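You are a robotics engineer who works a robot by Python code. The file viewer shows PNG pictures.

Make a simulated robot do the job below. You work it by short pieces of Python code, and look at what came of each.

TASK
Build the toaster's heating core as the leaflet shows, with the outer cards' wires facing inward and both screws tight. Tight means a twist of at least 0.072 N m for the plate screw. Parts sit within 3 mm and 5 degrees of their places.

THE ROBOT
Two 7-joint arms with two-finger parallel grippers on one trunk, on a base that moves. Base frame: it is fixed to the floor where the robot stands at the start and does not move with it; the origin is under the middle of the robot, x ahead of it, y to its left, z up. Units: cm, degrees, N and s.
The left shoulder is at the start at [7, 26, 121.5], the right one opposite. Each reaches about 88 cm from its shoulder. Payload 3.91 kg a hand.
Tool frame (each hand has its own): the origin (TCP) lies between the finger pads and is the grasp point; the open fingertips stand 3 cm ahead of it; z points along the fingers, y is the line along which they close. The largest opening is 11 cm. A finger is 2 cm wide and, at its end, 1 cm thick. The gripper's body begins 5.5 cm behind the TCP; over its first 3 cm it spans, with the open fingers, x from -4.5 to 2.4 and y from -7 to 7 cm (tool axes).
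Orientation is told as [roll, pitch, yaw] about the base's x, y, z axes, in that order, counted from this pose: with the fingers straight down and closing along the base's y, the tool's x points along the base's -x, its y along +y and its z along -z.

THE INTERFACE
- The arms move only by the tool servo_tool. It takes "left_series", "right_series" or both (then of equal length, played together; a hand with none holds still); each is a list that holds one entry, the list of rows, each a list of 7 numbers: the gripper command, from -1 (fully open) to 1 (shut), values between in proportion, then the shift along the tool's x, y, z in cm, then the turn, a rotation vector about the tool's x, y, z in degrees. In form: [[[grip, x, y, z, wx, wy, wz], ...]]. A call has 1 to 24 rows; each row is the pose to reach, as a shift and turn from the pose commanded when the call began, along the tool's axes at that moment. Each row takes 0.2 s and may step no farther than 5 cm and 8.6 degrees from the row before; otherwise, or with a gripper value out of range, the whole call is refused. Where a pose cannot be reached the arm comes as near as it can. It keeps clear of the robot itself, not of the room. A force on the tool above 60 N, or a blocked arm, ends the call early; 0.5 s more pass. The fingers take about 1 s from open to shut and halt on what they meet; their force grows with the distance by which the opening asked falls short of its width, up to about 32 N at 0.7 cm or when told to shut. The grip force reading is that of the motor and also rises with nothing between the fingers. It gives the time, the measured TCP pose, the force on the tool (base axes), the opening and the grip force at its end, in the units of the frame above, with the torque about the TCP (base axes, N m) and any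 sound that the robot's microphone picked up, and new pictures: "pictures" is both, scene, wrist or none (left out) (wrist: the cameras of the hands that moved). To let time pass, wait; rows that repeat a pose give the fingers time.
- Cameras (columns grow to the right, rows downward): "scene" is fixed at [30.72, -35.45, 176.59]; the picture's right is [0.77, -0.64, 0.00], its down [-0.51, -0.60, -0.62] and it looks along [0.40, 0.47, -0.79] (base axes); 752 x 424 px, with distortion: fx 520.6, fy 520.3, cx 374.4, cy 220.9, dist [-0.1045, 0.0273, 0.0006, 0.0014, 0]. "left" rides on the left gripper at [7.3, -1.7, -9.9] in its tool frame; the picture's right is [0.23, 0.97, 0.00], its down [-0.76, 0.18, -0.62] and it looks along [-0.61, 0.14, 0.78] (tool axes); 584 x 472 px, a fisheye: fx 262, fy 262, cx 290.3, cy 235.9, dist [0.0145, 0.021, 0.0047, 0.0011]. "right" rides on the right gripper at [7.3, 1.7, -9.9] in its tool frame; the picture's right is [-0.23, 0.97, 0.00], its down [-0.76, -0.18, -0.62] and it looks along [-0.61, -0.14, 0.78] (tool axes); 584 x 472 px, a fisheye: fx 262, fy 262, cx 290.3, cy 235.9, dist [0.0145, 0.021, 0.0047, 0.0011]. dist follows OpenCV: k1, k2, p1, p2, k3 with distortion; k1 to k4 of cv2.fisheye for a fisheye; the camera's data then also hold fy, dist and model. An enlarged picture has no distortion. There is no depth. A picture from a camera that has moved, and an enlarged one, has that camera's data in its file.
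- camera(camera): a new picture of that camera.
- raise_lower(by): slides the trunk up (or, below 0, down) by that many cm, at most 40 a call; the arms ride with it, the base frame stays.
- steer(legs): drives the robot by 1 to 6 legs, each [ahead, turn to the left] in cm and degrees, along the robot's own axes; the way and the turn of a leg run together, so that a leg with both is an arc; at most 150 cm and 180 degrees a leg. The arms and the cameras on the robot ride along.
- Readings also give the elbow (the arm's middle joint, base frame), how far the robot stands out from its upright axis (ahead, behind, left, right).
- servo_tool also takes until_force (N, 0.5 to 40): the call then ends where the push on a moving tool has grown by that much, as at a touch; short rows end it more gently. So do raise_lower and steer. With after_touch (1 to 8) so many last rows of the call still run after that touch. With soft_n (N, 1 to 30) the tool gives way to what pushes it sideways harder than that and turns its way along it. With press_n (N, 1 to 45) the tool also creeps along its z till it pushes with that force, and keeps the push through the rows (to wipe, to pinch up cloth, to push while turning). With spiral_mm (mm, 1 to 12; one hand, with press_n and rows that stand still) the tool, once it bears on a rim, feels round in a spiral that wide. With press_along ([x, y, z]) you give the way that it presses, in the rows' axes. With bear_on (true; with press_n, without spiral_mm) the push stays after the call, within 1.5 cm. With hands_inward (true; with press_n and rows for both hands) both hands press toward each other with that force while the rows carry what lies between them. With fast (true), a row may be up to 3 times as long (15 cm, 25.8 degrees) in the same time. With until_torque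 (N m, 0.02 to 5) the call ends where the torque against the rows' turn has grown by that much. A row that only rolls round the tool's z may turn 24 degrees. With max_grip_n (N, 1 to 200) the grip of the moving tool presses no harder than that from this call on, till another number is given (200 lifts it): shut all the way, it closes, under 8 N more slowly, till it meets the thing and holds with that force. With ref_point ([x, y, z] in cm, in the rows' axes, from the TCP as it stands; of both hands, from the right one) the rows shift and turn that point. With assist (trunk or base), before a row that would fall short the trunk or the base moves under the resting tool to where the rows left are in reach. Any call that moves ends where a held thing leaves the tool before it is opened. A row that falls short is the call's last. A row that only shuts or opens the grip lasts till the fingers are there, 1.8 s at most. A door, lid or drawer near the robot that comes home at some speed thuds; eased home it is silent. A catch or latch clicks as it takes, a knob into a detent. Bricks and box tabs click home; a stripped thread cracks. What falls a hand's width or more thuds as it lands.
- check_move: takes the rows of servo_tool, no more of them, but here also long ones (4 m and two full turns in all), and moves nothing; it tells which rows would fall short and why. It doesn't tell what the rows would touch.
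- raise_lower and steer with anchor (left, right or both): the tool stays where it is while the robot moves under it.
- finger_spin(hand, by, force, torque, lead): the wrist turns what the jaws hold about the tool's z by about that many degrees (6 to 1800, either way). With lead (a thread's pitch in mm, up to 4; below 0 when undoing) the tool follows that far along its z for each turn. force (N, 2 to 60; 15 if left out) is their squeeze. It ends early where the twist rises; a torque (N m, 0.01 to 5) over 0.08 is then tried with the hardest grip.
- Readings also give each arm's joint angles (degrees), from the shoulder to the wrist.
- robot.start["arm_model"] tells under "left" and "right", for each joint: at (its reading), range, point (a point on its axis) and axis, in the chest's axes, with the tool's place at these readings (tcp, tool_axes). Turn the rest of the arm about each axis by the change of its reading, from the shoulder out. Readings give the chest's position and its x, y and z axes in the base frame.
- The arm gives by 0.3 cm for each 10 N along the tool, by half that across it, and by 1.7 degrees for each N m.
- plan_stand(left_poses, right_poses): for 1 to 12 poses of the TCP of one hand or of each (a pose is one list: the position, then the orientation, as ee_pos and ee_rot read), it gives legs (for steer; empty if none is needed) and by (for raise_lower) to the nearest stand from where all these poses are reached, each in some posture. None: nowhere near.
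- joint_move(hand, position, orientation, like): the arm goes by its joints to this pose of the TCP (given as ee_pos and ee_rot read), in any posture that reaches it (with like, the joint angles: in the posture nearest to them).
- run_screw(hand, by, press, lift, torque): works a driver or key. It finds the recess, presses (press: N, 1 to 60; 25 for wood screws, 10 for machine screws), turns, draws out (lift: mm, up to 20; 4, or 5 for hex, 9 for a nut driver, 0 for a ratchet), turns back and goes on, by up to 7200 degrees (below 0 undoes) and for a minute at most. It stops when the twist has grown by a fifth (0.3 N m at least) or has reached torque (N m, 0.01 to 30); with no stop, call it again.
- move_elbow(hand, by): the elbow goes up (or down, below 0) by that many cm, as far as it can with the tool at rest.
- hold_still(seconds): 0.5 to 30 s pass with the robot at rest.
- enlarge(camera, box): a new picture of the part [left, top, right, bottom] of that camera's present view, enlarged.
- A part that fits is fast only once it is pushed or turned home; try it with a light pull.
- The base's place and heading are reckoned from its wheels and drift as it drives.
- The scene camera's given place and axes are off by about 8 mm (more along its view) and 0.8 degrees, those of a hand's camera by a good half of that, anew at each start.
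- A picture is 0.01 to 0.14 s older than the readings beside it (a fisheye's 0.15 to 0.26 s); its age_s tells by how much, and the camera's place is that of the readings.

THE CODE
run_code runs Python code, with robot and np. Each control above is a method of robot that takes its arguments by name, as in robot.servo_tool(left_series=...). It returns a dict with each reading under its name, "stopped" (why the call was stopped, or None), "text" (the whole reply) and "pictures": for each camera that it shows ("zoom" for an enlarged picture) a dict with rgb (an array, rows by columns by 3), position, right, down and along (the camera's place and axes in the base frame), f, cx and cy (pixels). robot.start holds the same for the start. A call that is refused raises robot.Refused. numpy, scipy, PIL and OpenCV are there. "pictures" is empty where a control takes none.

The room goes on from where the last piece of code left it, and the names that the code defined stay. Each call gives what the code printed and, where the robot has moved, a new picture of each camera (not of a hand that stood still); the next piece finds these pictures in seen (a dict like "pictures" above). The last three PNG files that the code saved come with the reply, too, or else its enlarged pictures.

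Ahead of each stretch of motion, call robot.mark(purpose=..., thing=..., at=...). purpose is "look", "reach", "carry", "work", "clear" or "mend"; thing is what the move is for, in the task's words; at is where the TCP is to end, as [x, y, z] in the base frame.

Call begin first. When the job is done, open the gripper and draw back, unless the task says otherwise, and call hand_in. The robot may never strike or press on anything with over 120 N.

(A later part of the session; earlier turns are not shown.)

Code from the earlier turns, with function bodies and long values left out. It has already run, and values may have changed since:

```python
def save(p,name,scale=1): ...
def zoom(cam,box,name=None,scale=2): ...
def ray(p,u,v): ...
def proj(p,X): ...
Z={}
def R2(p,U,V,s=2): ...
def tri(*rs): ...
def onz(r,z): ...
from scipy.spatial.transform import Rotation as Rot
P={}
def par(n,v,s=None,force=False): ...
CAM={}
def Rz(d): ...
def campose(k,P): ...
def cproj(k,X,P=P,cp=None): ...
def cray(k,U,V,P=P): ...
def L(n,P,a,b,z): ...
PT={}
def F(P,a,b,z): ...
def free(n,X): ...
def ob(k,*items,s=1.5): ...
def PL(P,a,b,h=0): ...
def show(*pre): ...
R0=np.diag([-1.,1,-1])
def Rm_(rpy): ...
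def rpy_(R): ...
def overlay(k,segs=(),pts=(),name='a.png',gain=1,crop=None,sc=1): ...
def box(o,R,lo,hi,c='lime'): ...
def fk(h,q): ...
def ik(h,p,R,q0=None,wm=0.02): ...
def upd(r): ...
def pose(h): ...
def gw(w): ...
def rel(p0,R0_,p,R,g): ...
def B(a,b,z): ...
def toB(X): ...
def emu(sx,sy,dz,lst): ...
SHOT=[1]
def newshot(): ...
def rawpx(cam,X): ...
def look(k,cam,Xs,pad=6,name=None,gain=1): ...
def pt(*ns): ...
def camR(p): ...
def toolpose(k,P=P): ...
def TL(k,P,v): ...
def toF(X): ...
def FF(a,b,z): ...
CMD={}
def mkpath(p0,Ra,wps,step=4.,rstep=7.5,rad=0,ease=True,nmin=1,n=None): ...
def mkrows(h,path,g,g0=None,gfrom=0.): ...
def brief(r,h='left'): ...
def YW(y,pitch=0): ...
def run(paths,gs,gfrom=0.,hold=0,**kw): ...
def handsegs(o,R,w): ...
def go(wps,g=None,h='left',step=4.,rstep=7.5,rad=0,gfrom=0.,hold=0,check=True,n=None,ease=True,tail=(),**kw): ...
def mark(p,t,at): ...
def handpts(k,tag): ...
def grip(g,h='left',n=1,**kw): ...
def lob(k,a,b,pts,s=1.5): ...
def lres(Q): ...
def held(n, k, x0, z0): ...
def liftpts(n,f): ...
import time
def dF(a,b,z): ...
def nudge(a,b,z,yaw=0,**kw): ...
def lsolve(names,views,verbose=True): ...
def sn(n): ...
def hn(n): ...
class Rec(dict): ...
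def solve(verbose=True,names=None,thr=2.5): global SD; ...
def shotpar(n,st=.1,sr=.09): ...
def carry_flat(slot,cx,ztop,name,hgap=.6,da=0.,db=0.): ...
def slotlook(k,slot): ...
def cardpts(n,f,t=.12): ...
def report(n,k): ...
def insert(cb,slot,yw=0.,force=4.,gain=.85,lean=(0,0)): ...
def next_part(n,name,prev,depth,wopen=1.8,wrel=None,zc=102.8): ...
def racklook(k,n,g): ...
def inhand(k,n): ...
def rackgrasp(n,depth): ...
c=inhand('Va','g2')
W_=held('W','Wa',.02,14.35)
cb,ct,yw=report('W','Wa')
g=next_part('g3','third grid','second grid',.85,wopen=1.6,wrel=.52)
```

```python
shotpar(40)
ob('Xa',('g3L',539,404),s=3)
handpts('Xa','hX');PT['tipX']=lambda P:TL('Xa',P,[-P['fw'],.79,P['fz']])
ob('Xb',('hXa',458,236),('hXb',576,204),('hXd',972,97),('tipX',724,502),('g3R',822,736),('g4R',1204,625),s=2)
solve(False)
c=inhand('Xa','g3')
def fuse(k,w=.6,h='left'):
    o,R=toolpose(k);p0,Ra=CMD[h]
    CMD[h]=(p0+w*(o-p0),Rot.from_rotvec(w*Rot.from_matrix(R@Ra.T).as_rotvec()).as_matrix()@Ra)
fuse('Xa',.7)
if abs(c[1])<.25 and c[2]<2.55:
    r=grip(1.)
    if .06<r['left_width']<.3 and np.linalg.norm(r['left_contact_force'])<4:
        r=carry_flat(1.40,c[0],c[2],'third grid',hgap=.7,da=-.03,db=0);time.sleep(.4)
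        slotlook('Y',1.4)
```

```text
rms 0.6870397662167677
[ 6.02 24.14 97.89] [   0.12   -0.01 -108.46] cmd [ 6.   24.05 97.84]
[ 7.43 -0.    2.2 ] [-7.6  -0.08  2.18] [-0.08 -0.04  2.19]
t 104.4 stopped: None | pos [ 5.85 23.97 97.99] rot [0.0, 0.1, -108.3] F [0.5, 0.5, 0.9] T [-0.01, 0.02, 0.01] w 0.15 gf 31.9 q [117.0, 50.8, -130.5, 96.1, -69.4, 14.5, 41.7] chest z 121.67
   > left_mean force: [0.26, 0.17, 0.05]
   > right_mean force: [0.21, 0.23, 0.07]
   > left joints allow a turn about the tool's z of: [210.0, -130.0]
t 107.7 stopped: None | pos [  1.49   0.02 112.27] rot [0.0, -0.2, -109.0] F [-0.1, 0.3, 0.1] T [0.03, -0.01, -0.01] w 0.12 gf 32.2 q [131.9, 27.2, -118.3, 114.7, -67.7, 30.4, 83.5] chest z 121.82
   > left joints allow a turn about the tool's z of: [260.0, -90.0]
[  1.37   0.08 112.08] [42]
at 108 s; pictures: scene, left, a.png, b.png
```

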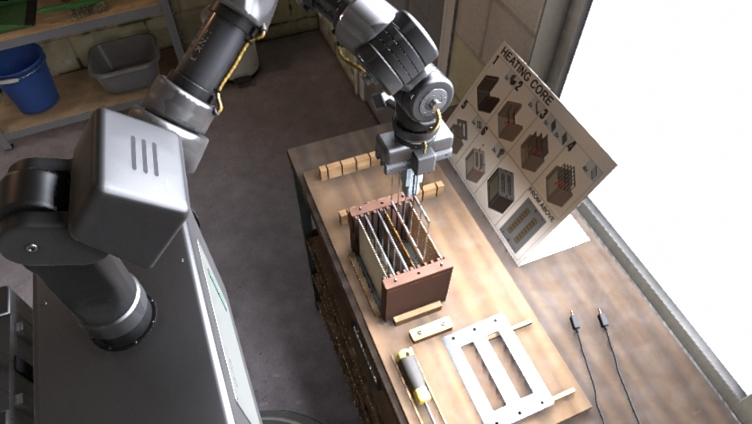

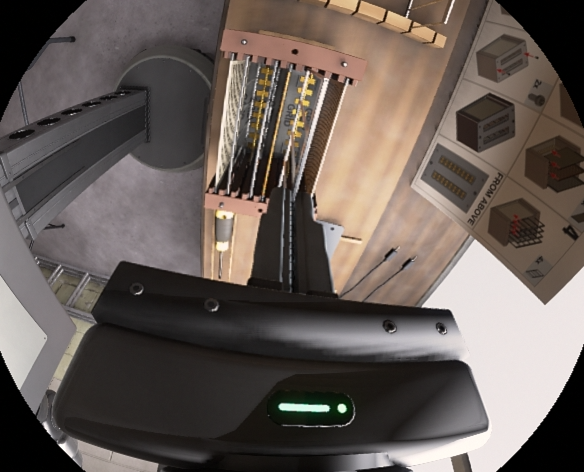

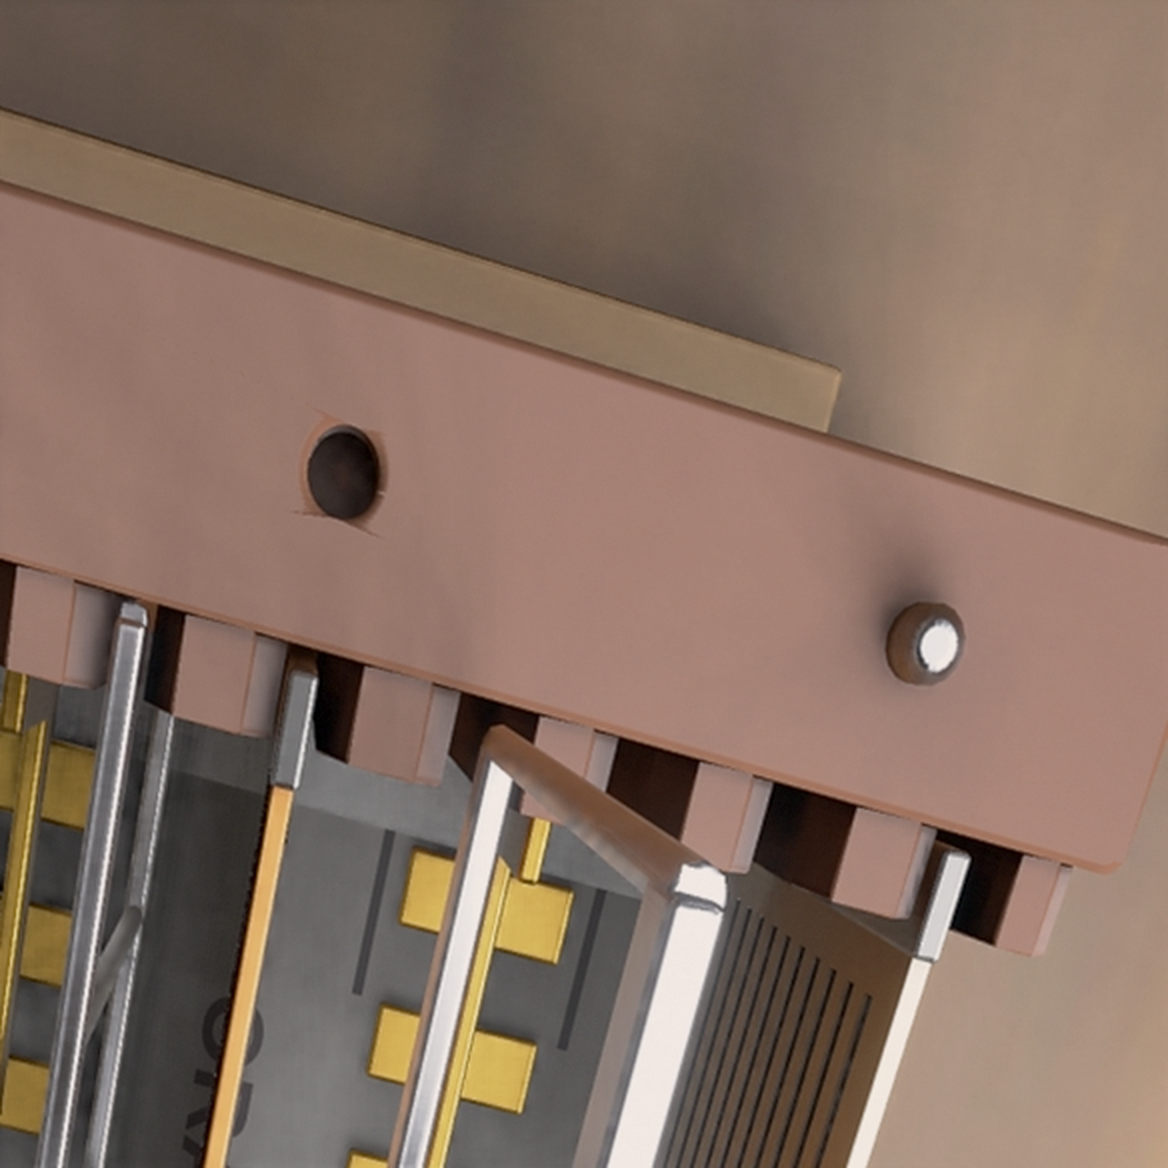

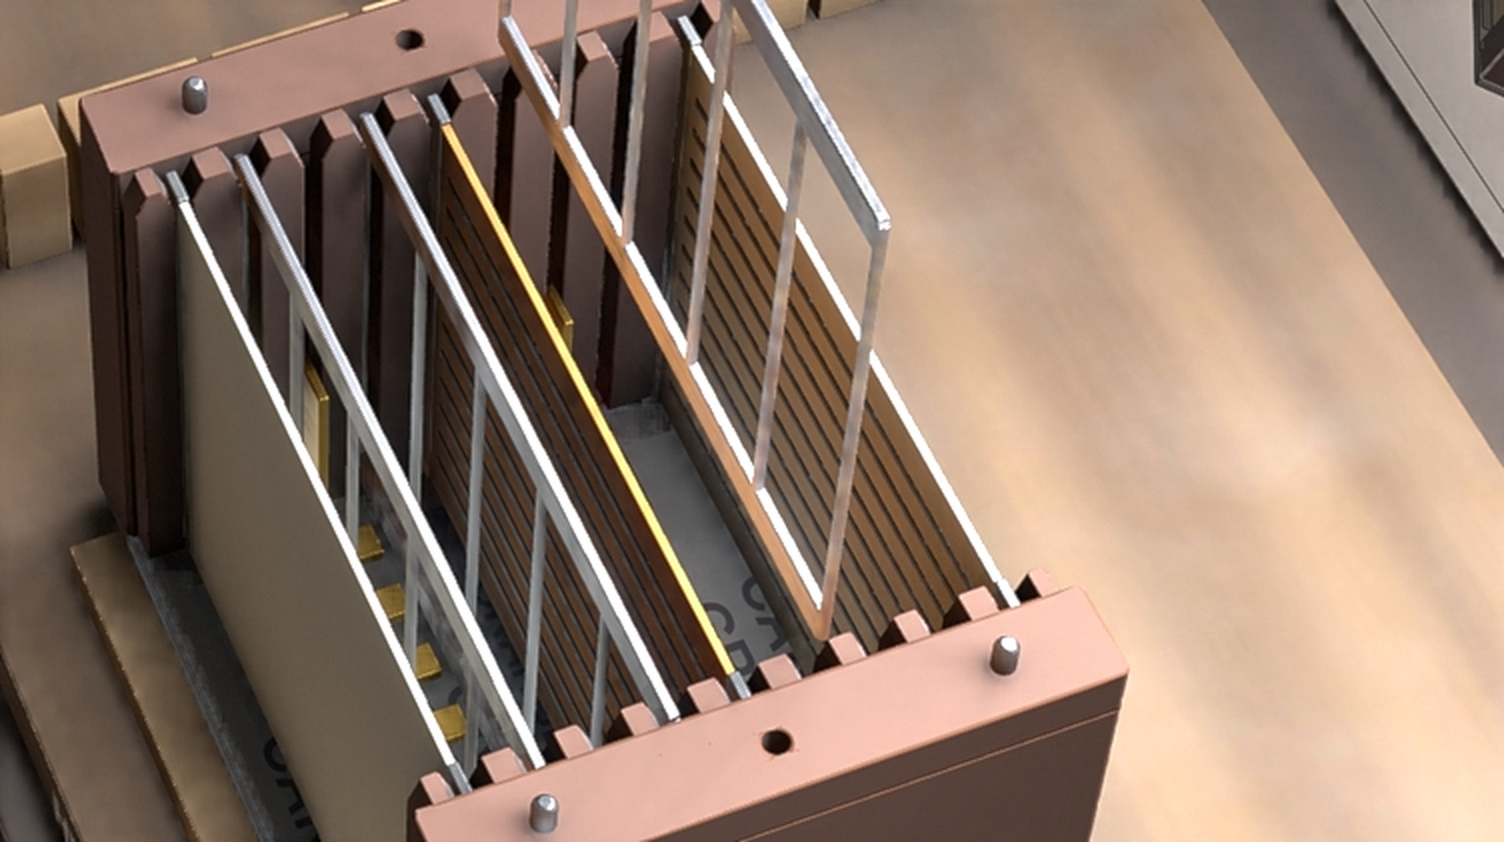

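```python
shotpar(42)
Y_=held('Y','Ya',-.08,14.29);cardpts('Y',Y_)
ob('Ya',('pinLf',936,645),('holeL',344,471),('tickL1',357,994),('tickL3',562,1049),('YtL',703,865),('YbmL',501,726),s=2)
lob('Ya','ciLn','ciLf',[(18,564),(188,615),(366,665),(541,715),(702,761),(862,806),(1021,851)],s=3)
ob('Yb',('holeR',777,741),('YbmR',822,641),('YtR',884,228),s=2.5)
lsolve(sn(42)+hn('Y'),('Ya','Yb'));show('Y');cb,ct,yw=report('Y','Ya');fuse('Ya',.7)
if abs(cb[1])<.2 and abs(cb[0]-1.4)<.25 and cb[2]>P['Zt']+.4: r=insert(cb,1.39,yw*.4,force=3.5)
```

```text
rms 0.4320201263655677
line res [-0.1  0.7  0.3  0.2  0.2 -0.1 -0.3]
Yx=-0.06±0.01; Yy=-0.04±0.02; Yz=14.30±0.06; Yrx=0.24±0.08; Yry=-0.02±0.06; Yrz=0.11±0.12
tool [  1.5    0.08 112.17] [   0.04   -0.04 -108.98] cmd [  1.37   0.08 112.08]
{'bmL': array([ 1.48,  7.55, 97.86]), 'bmR': array([ 1.37, -7.53, 97.88]), 'tL': array([  1.52,   7.56, 110.02]), 'tR': array([  1.41,  -7.51, 110.04])}
bottom [ 1.42  0.01 97.87] top [  1.47   0.02 110.03] yaw -0.43 lean a,b deg [0.2  0.06]
t 114.1 stopped: stopped in row 17 (left hand): the force on the tool changed by as much as was asked; the commanded pose now lies on the row's line, as far along as the tool got | pos [ 1.32 -0.05 99.04] rot [-0.1, -0.2, -109.0] F [-0.2, -0.3, 0.3] T [-0.02, -0.01, -0.01] w 0.12 gf 32.5 q [116.5, 26.4, -123.5, 117.6, -60.7, 11.8, 86.5] chest z 121.82
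   > left joints allow a turn about the tool's z of: [260.0, -80.0]
   > stopped in row 17 (left hand): the force on the tool changed by as much as was asked; the commanded pose now lies on the row's line, as far along as the tool got
expected z 98.83095757587344
at 114 s; pictures: scene, left
```

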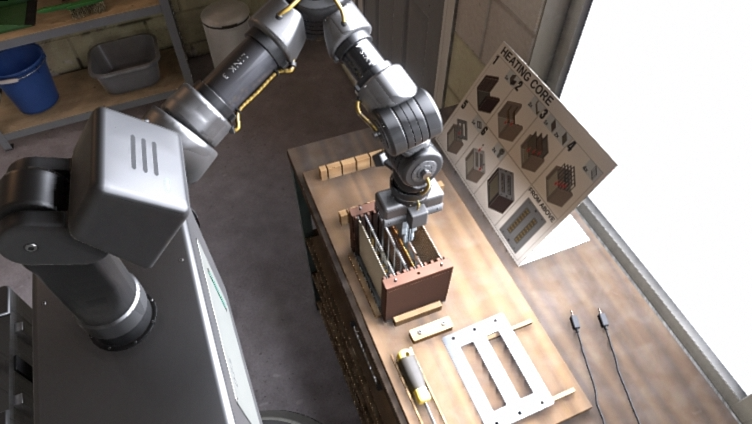

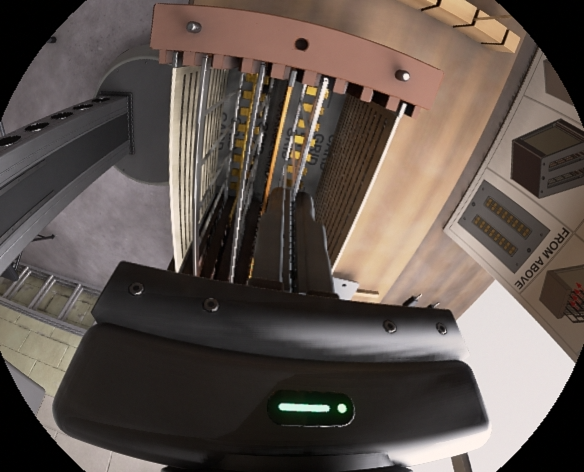

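```python
pc,Ra=CMD['left'];pc[2]=98.92;CMD['left']=(pc,Ra)
g=next_part('g4','fourth grid','third grid',.85,wopen=1.6,wrel=.52)
racklook('AA','g4',g)
look('AAc','scene',pt('coRn','coRf','coLn','coLf'),3,'c.png')
```

```text
t 115.1 stopped: None | pos [ 1.34 -0.05 99.01] rot [-0.1, -0.2, -109.0] F [0.3, -0.2, -0.1] T [-0.01, 0.02, -0.03] w 0.46 gf 0.2 q [116.5, 26.4, -123.5, 117.6, -60.7, 11.7, 86.5] chest z 121.83
   > left_mean force: [0.72, 0.05, 0.4]
   > right_mean force: [-0.01, -0.14, -0.16]
   > left joints allow a turn about the tool's z of: [260.0, -80.0]
t 117.9 stopped: None | pos [13.06 23.88 97.98] rot [-0.1, 0.0, -108.5] F [0.7, 0.0, -0.1] T [0.0, -0.02, 0.0] w 1.53 gf 0.0 q [111.2, 40.6, -130.0, 75.6, -68.6, 21.7, 33.1] chest z 121.68
   > left joints allow a turn about the tool's z of: [210.0, -140.0]
[13.21 24.05 97.83] [45]
at 118 s; pictures: scene, left, a.png, b.png, c.png
```

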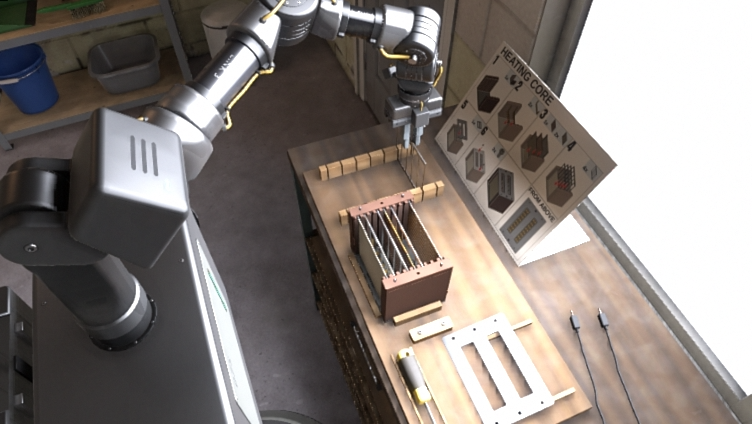

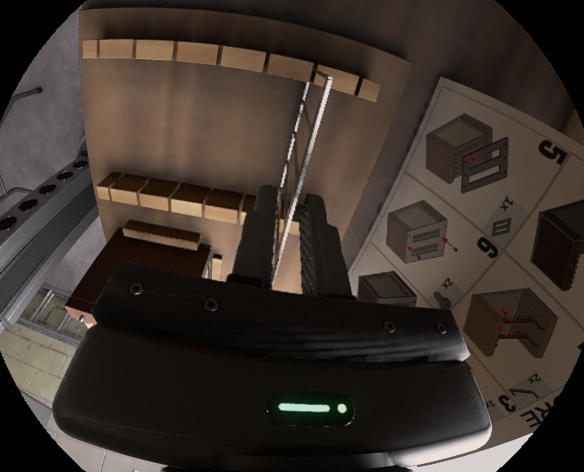

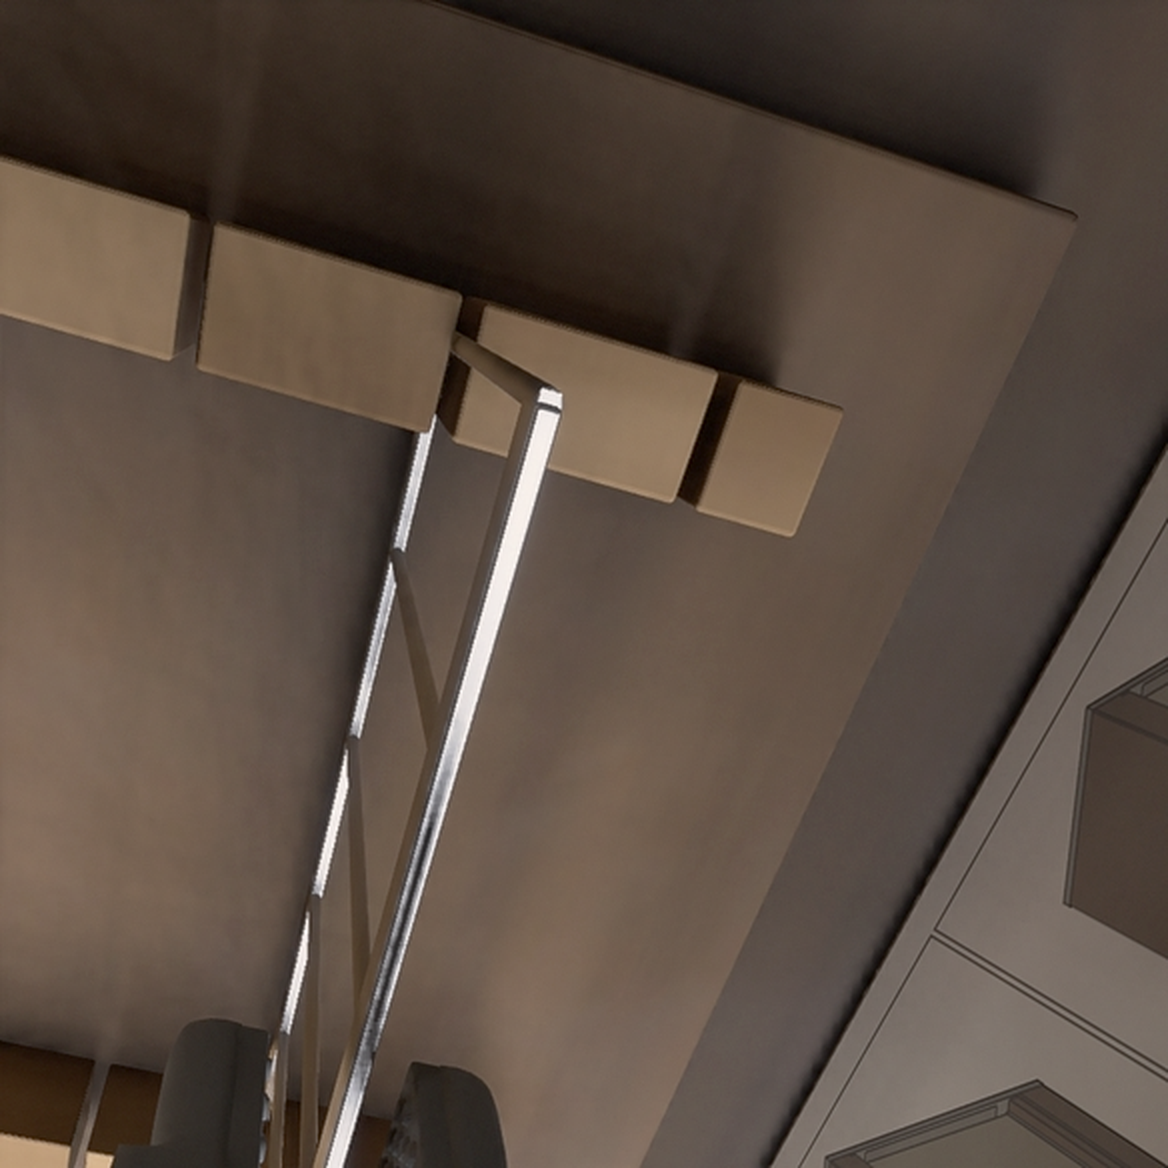

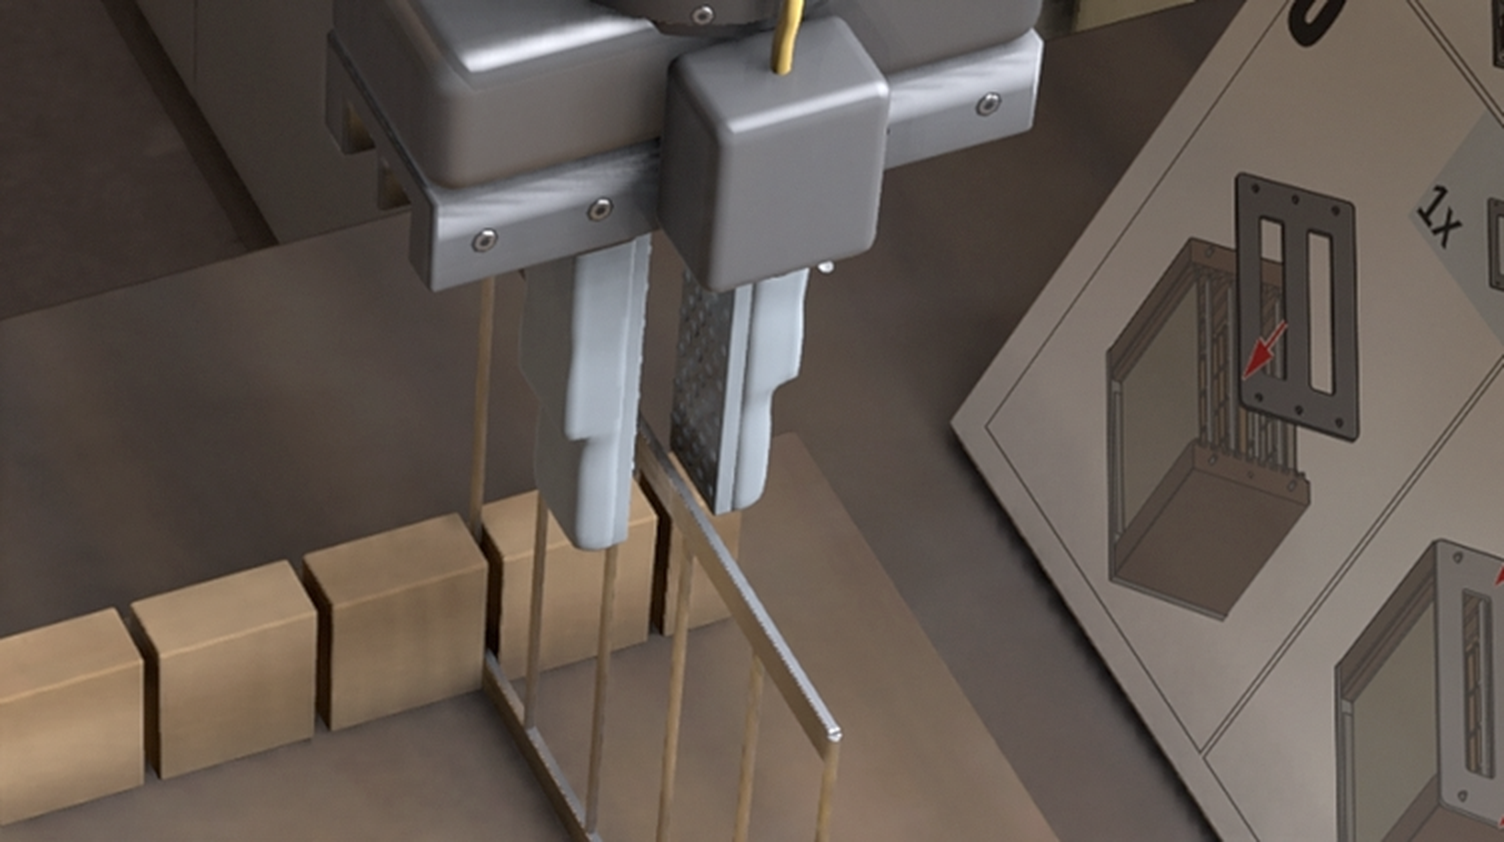

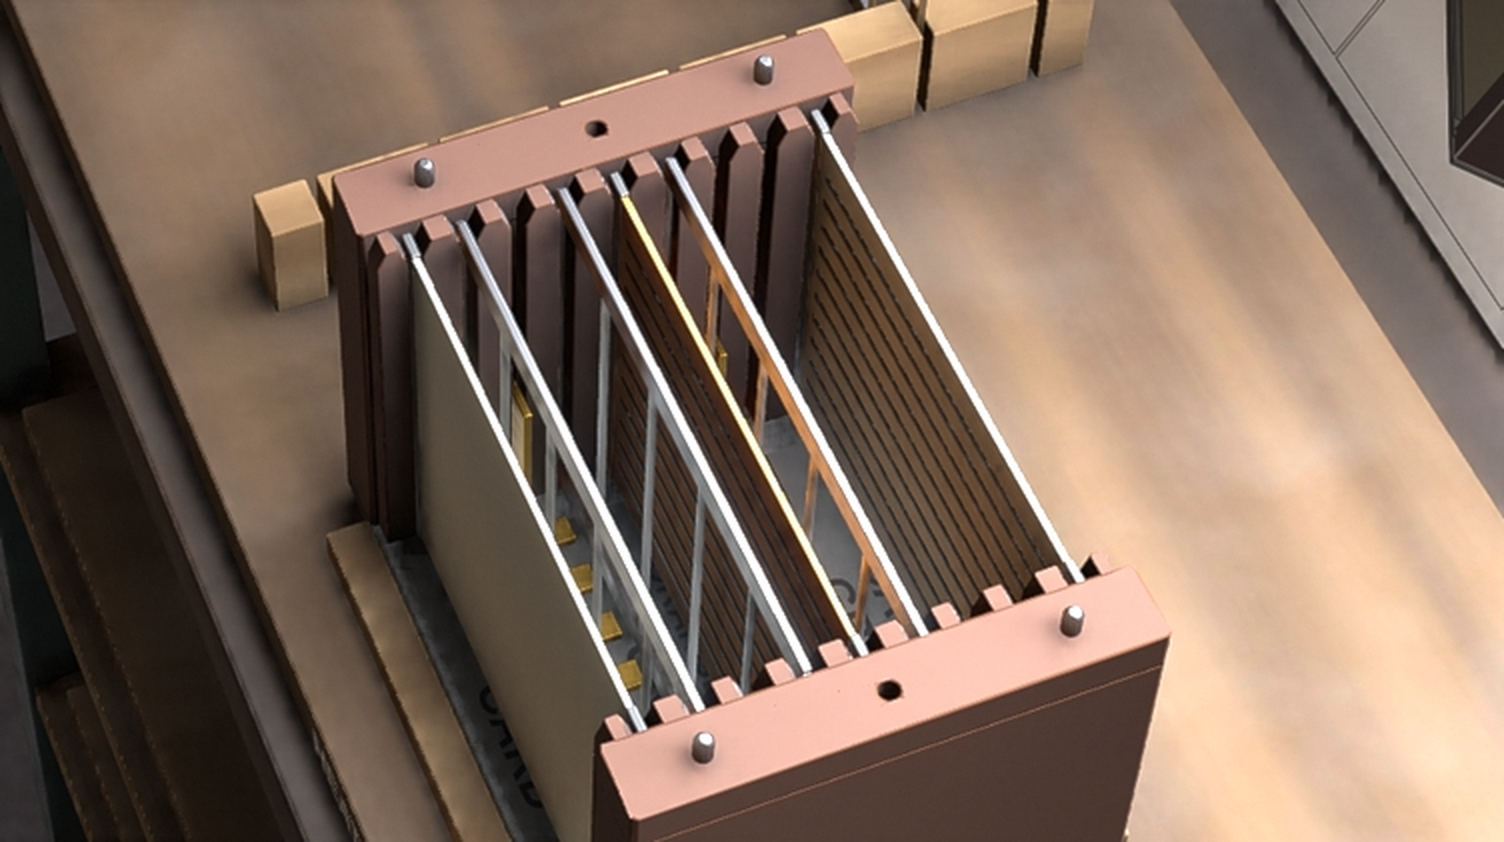

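```python
shotpar(45)
ob('AAa',('g4L',551,392),s=3)
handpts('AAa','hAA');PT['tipAA']=lambda P:TL('AAa',P,[-P['fw'],.78,P['fz']])
ob('AAb',('hAAa',484,240),('hAAb',600,209),('hAAd',988,103),('tipAA',715,515),('g4R',834,736),s=2)
solve(False)
c=inhand('AAa','g4');fuse('AAa',.6)
if abs(c[1])<.25 and c[2]<2.55:
    r=grip(1.)
    if .06<r['left_width']<.3 and np.linalg.norm(r['left_contact_force'])<4:
        r=carry_flat(4.01,c[0],c[2],'fourth grid',hgap=.7,da=-.08,db=0);time.sleep(.4)
        slotlook('AB',4.01)
```

```text
rms 0.6789532911240892
[13.1  24.01 97.87] [   0.05    0.05 -108.49] cmd [13.22 24.04 97.83]
[7.57 0.16 2.24] [-7.5   0.04  2.11] [0.04 0.1  2.17]
t 118.7 stopped: None | pos [13.01 23.93 97.97] rot [-0.1, 0.0, -108.5] F [-0.4, 0.0, -0.7] T [0.03, 0.03, 0.03] w 0.13 gf 32.3 q [111.1, 40.6, -130.1, 75.6, -68.6, 21.7, 33.1] chest z 121.68
   > left_mean force: [0.14, -0.02, -0.03]
   > right_mean force: [0.08, 0.16, 0.05]
   > left joints allow a turn about the tool's z of: [210.0, -140.0]
t 122.0 stopped: None | pos [  3.79  -0.24 112.12] rot [-0.1, 0.0, -108.5] F [-0.2, 0.0, 0.1] T [0.0, -0.01, 0.04] w 0.13 gf 32.0 q [129.0, 25.8, -117.0, 108.9, -70.7, 30.0, 79.6] chest z 121.9
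   > left joints allow a turn about the tool's z of: [260.0, -90.0]
[  3.93  -0.04 112.08] [47]
at 122 s; pictures: scene, left, a.png, b.png
```

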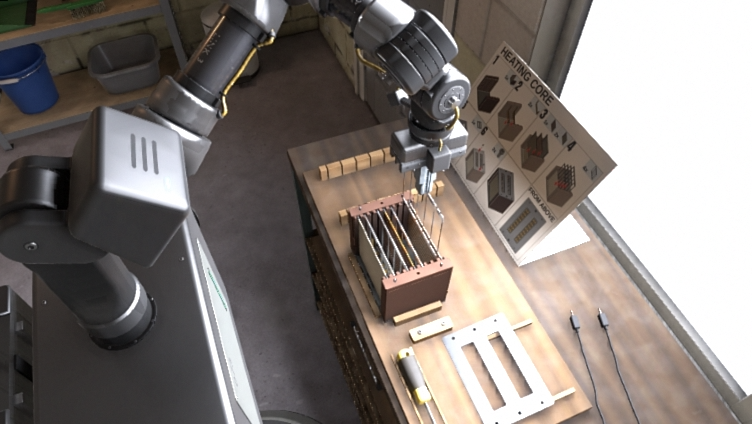

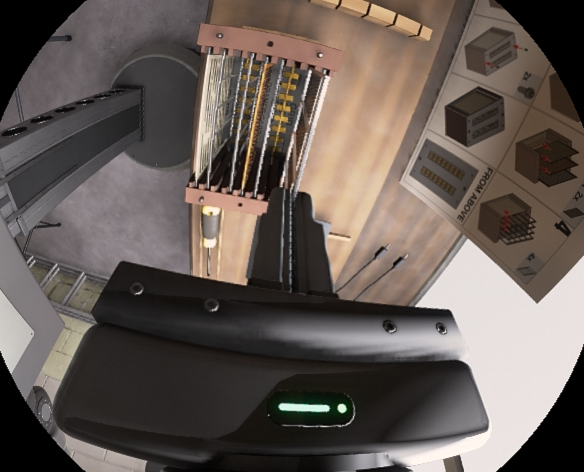

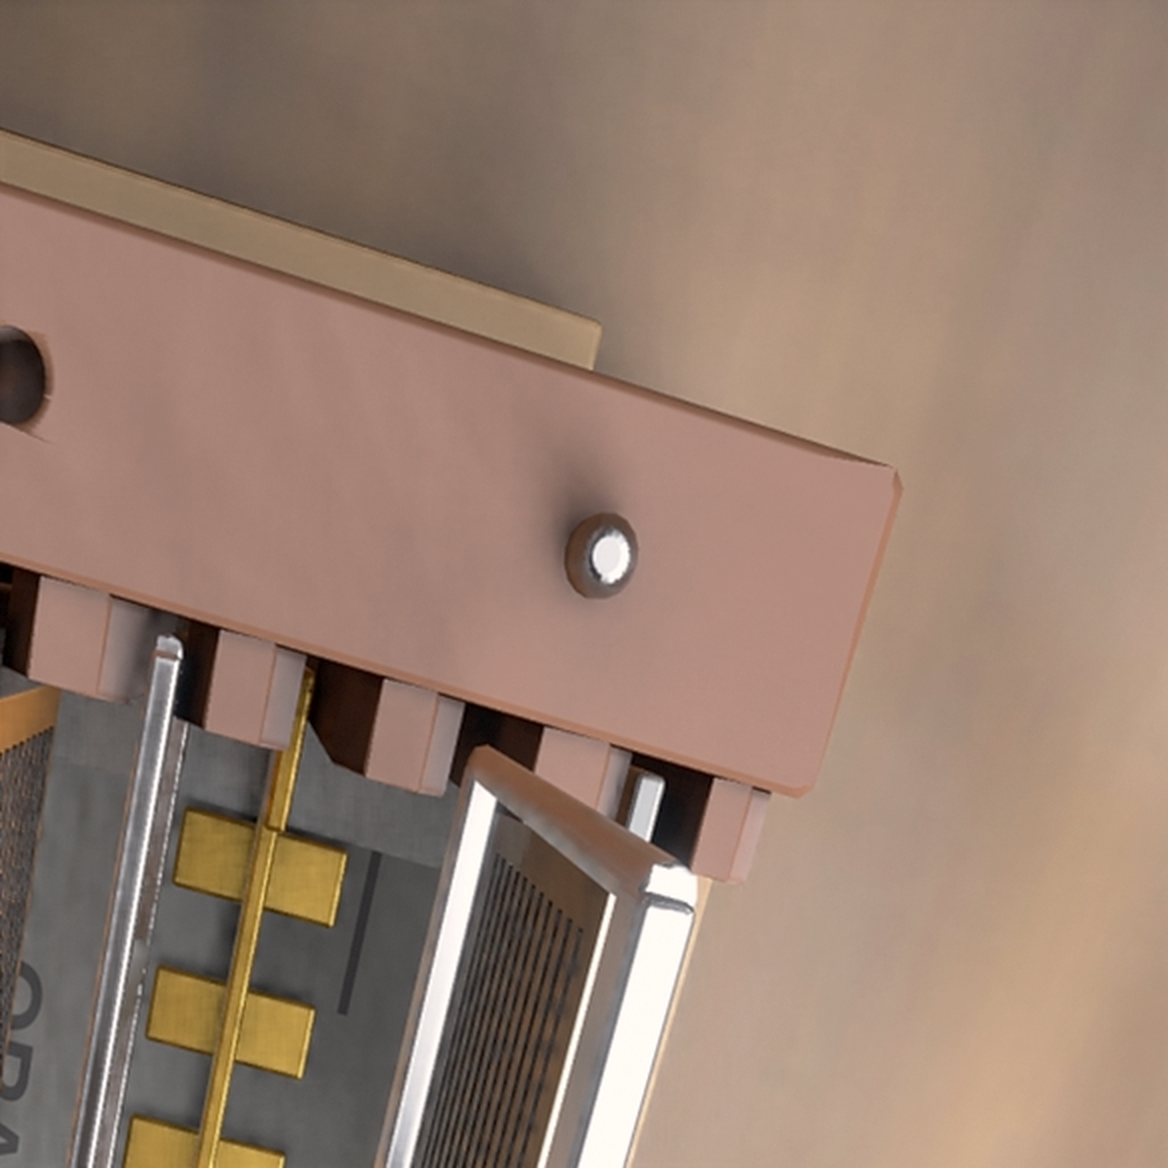

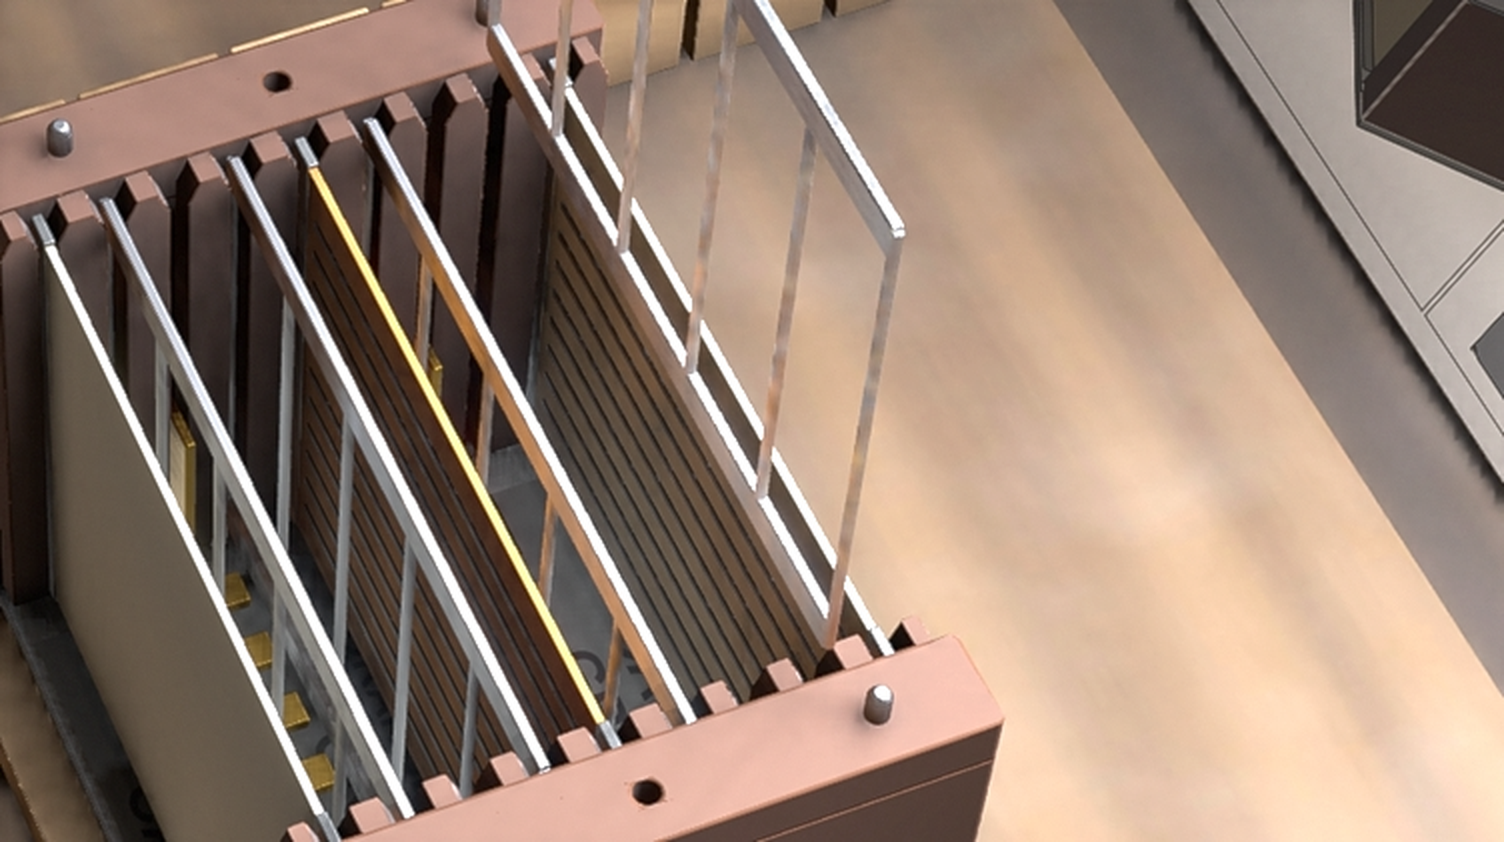

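```python
shotpar(47)
AB_=held('AB','ABa',.04,14.27);cardpts('AB',AB_)
ob('ABa',('pinLf',608,553),('tickL3',344,1014),('ABtL',672,865),('ABbmL',486,746),s=2)
lob('ABa','ciLn','ciLf',[(42,572),(222,626),(385,677),(546,724),(712,775)],s=3)
ob('ABb',('holeR',648,792),('ABbmR',828,650),('ABtR',899,236),s=2.5)
lsolve(sn(47)+hn('AB'),('ABa','ABb'));show('AB');cb,ct,yw=report('AB','ABa');fuse('ABa',.7)
if abs(cb[1])<.2 and abs(cb[0]-4.0)<.25 and cb[2]>P['Zt']+.4: r=insert(cb,4.0,yw*.4,force=3.5)
```

```text
rms 0.6906344276755875
line res [-0.3 -0.3  0.4 -0.   0.4]
ABx=0.06±0.01; ABy=-0.03±0.02; ABz=14.27±0.07; ABrx=-0.47±0.08; ABry=0.04±0.06; ABrz=0.16±0.12
tool [  3.86  -0.19 112.13] [   0.05    0.12 -108.52] cmd [  3.93  -0.04 112.08]
{'bmL': array([ 3.94,  7.44, 97.88]), 'bmR': array([ 3.94, -7.62, 97.84]), 'tL': array([  3.83,   7.41, 110.04]), 'tR': array([  3.82,  -7.65, 109.99])}
bottom [ 3.94 -0.09 97.86] top [  3.83  -0.12 110.01] yaw -0.02 lean a,b deg [-0.52 -0.16]
t 128.5 stopped: stopped in row 17 (left hand): the force on the tool changed by as much as was asked; the commanded pose now lies on the row's line, as far along as the tool got | pos [ 4.02 -0.12 98.88] rot [-0.1, 0.0, -108.5] F [0.6, 0.2, -0.1] T [-0.02, -0.03, -0.04] w 0.13 gf 31.9 q [114.4, 25.8, -121.8, 111.3, -63.1, 13.1, 82.1] chest z 121.76
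   > left joints allow a turn about the tool's z of: [260.0, -90.0]
   > stopped in row 17 (left hand): the force on the tool changed by as much as was asked; the commanded pose now lies on the row's line, as far along as the tool got
expected z 98.8237239774582
at 128 s; pictures: scene, left
```

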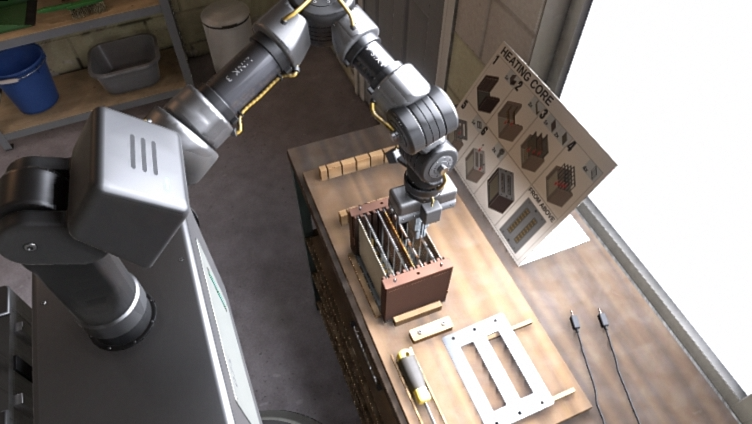

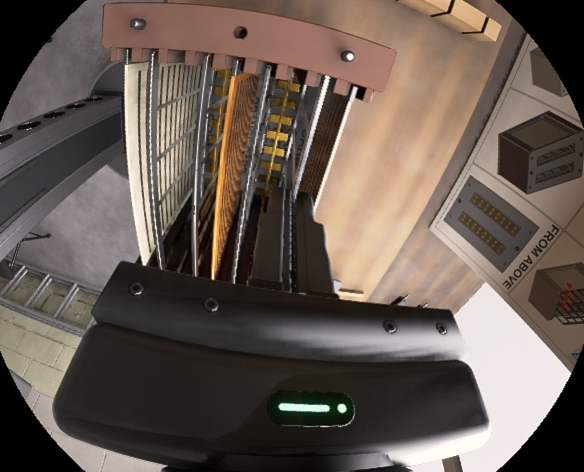

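```python
solve(False);show('P','Zb','Zt')
def onplate(k,U,V,h=0):
    o,d=cray(k,U,V);p0=PL(P,0,0,h);A=np.stack([PL(P,1,0,h)-p0,PL(P,0,1,h)-p0,-d],1)
    return np.linalg.solve(A,o-p0)[:2]
print('centre',toF(PL(P,0,0)))
for k,pts_ in (('A5',[(228,683),(783,573),(250,789),(790,686),(280,890),(800,795),(297,982),(808,893),(228,735),(795,630),(500,510),(600,1020),(130,820),(938,700)]),('plate',[(525,325),(600,297),(683,262),(755,231),(905,660),(983,630),(812,705),(850,410),(700,500),(790,445),(1000,480)])):
    for u,v in pts_: print(k,u,v,onplate(k,u,v))
look('AC','scene',pt('phLn','phLf','phRn','phRf','scrN','scrF'),10,'a.png',.6)
look('AD','scene',pt('phLn','phLm','scrN','scrF'),8,'b.png',.6)
```

```text
rms 0.6786235735447603
Zt=97.11±0.04; Zb=83.56±0.05; Px=71.75±0.04; Py=-23.63±0.05; Pr=-19.17±0.09; Pz=84.61±0.05; Pt=6.36±0.23
centre [  8.74 -26.3   84.61]
A5 228 683 [-4.04 -6.32]
A5 783 573 [-4.01  6.45]
A5 250 789 [-1.36 -6.43]
A5 790 686 [-1.34  6.4 ]
A5 280 890 [ 1.41 -6.31]
A5 800 795 [1.43 6.42]
A5 297 982 [ 4.03 -6.46]
A5 808 893 [4.07 6.41]
A5 228 735 [-2.8  -6.62]
A5 795 630 [-2.64  6.61]
A5 500 510 [-6.68  0.5 ]
A5 600 1020 [6.65 0.94]
A5 130 820 [-1.16 -9.48]
A5 938 700 [-0.31  9.7 ]
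plate 525 325 [-3.84  6.58]
plate 600 297 [-1.37  6.48]
plate 683 262 [1.44 6.48]
plate 755 231 [3.91 6.51]
plate 905 660 [ 1.47 -6.5 ]
plate 983 630 [ 3.89 -6.61]
plate 812 705 [-1.53 -6.6 ]
plate 850 410 [3.71 0.45]
plate 700 500 [-1.6  -0.22]
plate 790 445 [1.59 0.21]
plate 1000 480 [ 6.59 -3.07]
at 128 s; pictures: a.png, b.png
```

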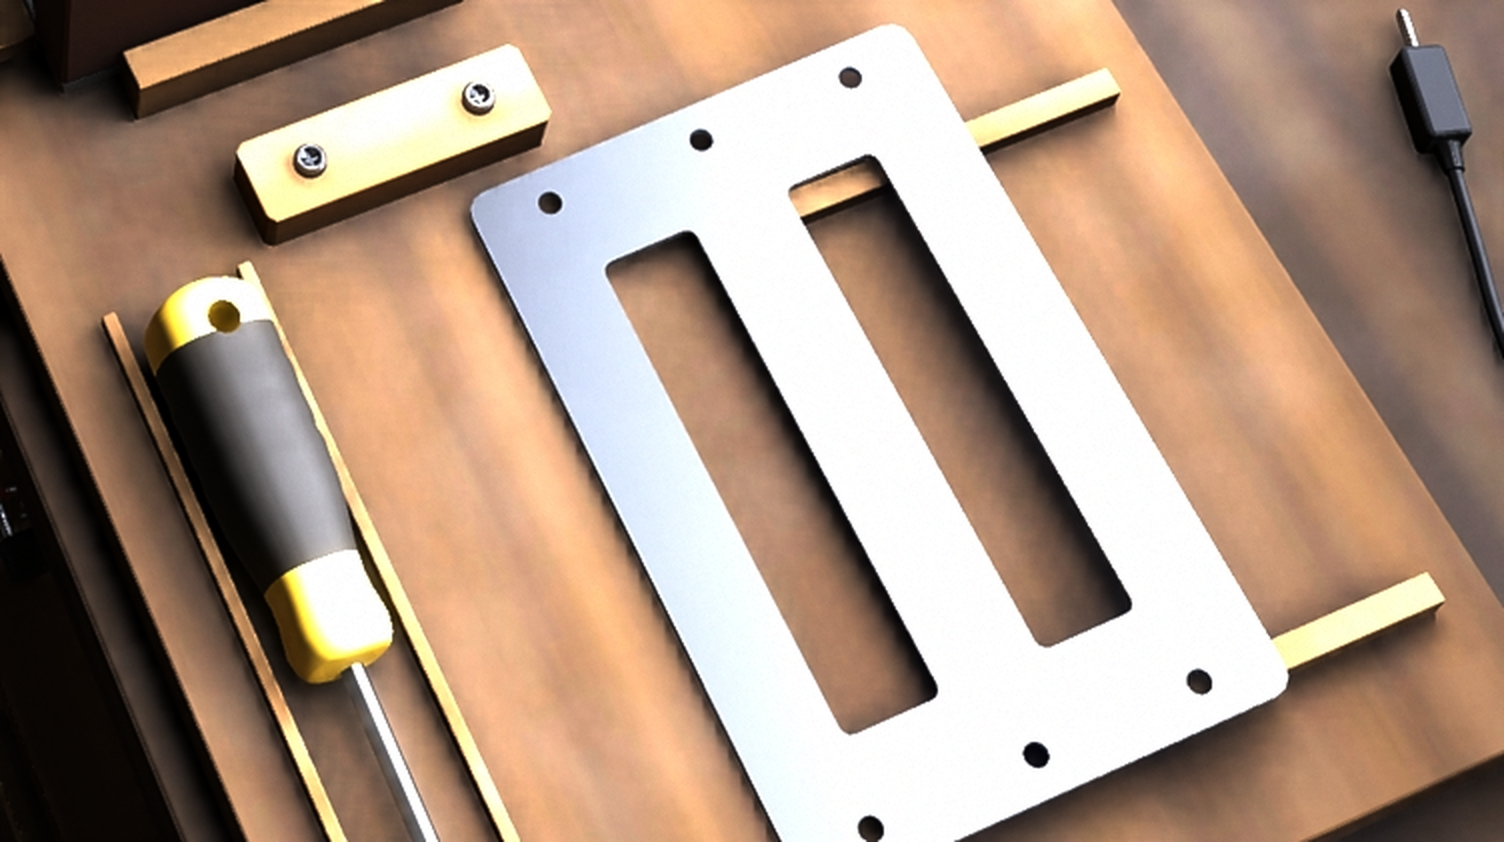

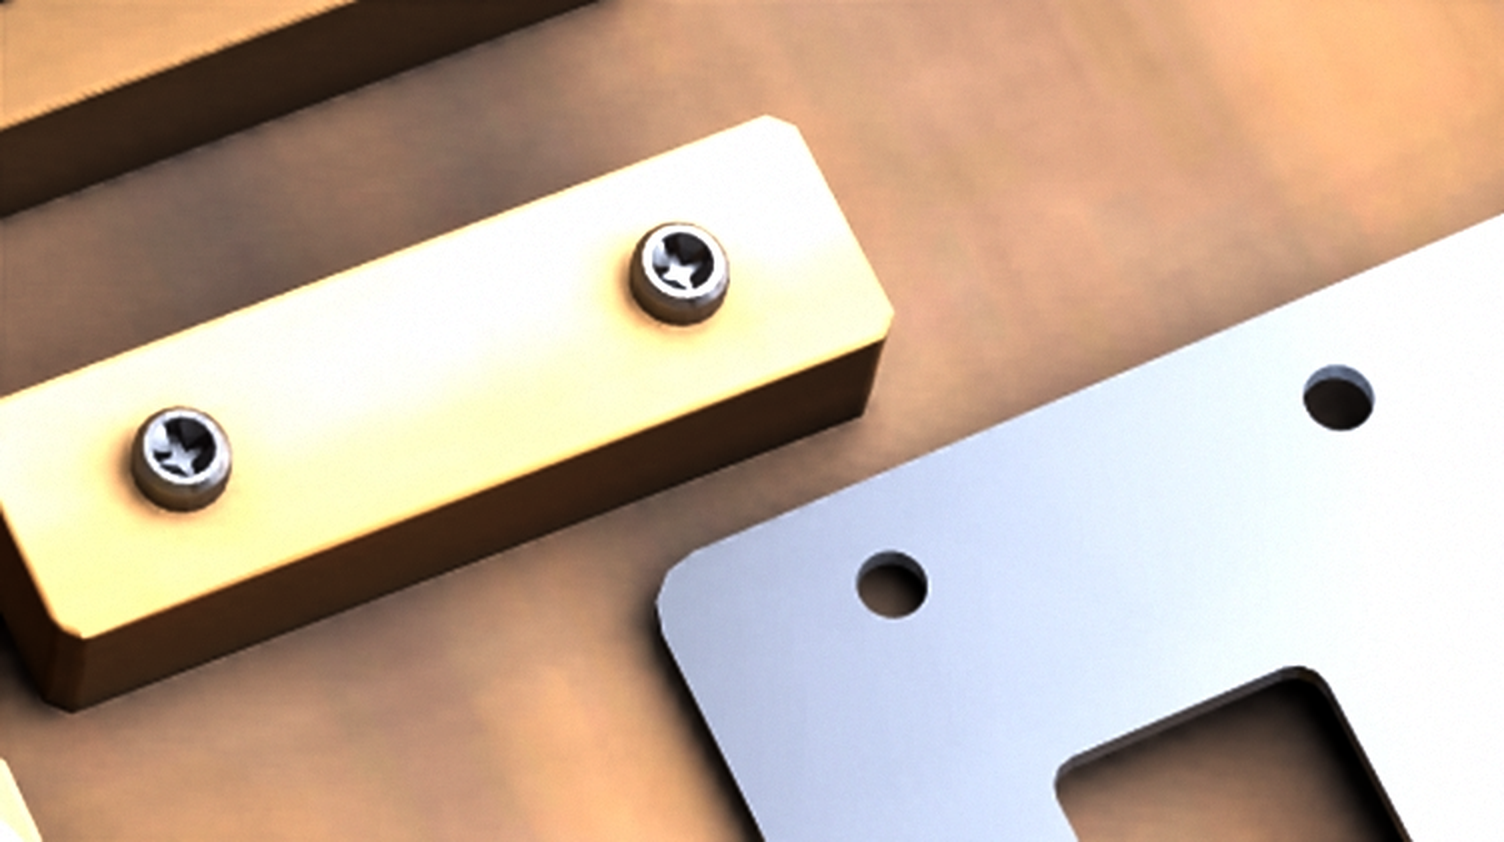

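```python
ob('AC',('phLn',550,202),('phLm',701,139),('phLf',850,77),('phRn',871,828),('phRm',1036,754),('phRf',1199,681))
ob('AD',('phLn',892,584),('phLm',1339,397),('scrN',180,448),('scrF',681,262),s=2)
solve(False);show('P','scr')
def Rplate(): return Rz(P['Pr'])@Rot.from_euler('y',-P['Pt'],degrees=True).as_matrix()@Rz(-90)@R0
pc,Ra=CMD['left']
mark('clear','fourth grid',pc+[0,0,3])
r=grip(gw(.52))
g=PL(P,0,0,2.5);pre=PL(P,0,0,2.5+2.0);Rp=Rplate()
mark('reach','top plate',g)
r=go([(np.r_[pc[:2],103.6],Ra),(np.r_[pre[:2],102.5]+dF(-1,2,0),Rp),(pre,Rp)],g=gw(4.2),gfrom=.25,step=3.6,rad=[2.2,7]);time.sleep(.4)
print(toF(pre),rpy_(Rp),SHOT)
look('AEa','left',pt('phLn','phLf','scrN','scrF')+[PL(P,0,-3)],10,'a.png')
look('AEb','left',pt('scrN','scrF'),14,'b.png')
look('AEc','scene',pt('phLn','phLf','phRn','phRf')+[pre+[0,0,8]],5,'c.png',.8)
```

```text
rms 0.6750173134410232
Px=71.75±0.04; Py=-23.64±0.05; Pr=-19.15±0.07; Pz=84.60±0.05; Pt=6.45±0.21; scrN_0=65.75±0.05; scrN_1=-9.23±0.04; scrN_2=85.60±0.10; scrF_0=70.52±0.06; scrF_1=-10.82±0.04; scrF_2=85.55±0.10
t 129.1 stopped: None | pos [ 4.04 -0.12 98.86] rot [-0.1, 0.0, -108.5] F [0.5, 0.9, 1.0] T [0.0, -0.01, 0.01] w 0.47 gf 0.1 q [114.3, 25.7, -121.8, 111.3, -63.1, 13.1, 82.1] chest z 121.76
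   > left_mean force: [0.02, 0.0, 0.22]
   > right_mean force: [-0.13, 0.53, 0.24]
   > left joints allow a turn about the tool's z of: [260.0, -90.0]
t 132.3 stopped: None | pos [  8.05 -26.19  89.03] rot [6.1, -0.1, -109.2] F [-0.8, 0.5, 0.1] T [-0.01, 0.01, -0.01] w 4.26 gf 0.0 q [99.0, -13.9, -122.0, 74.7, -58.6, 10.8, 89.9] chest z 122.0
   > left joints allow a turn about the tool's z of: [280.0, -90.0]
[  8.23 -26.3   89.07] [   6.45    0.   -109.15] [50]
Traceback (most recent call last):
  File "code63", line 13, in <module>
    look('AEb','left',pt('scrN','scrF'),14,'b.png')
    ~~~~^^^^^^^^^^^^^^^^^^^^^^^^^^^^^^^^^^^^^^^^^^^
  File "code14", line 19, in look
    Z[k]=zoom(cam,[int(lo[0]),int(lo[1]),int(hi[0]),int(hi[1])])
         ~~~~^^^^^^^^^^^^^^^^^^^^^^^^^^^^^^^^^^^^^^^^^^^^^^^^^^^
  File "code2", line 2, in zoom
    z=robot.enlarge(camera=cam,box=box)
Refused: -13 is not a number from 0 to 472
at 132 s; pictures: scene, left, a.png
```

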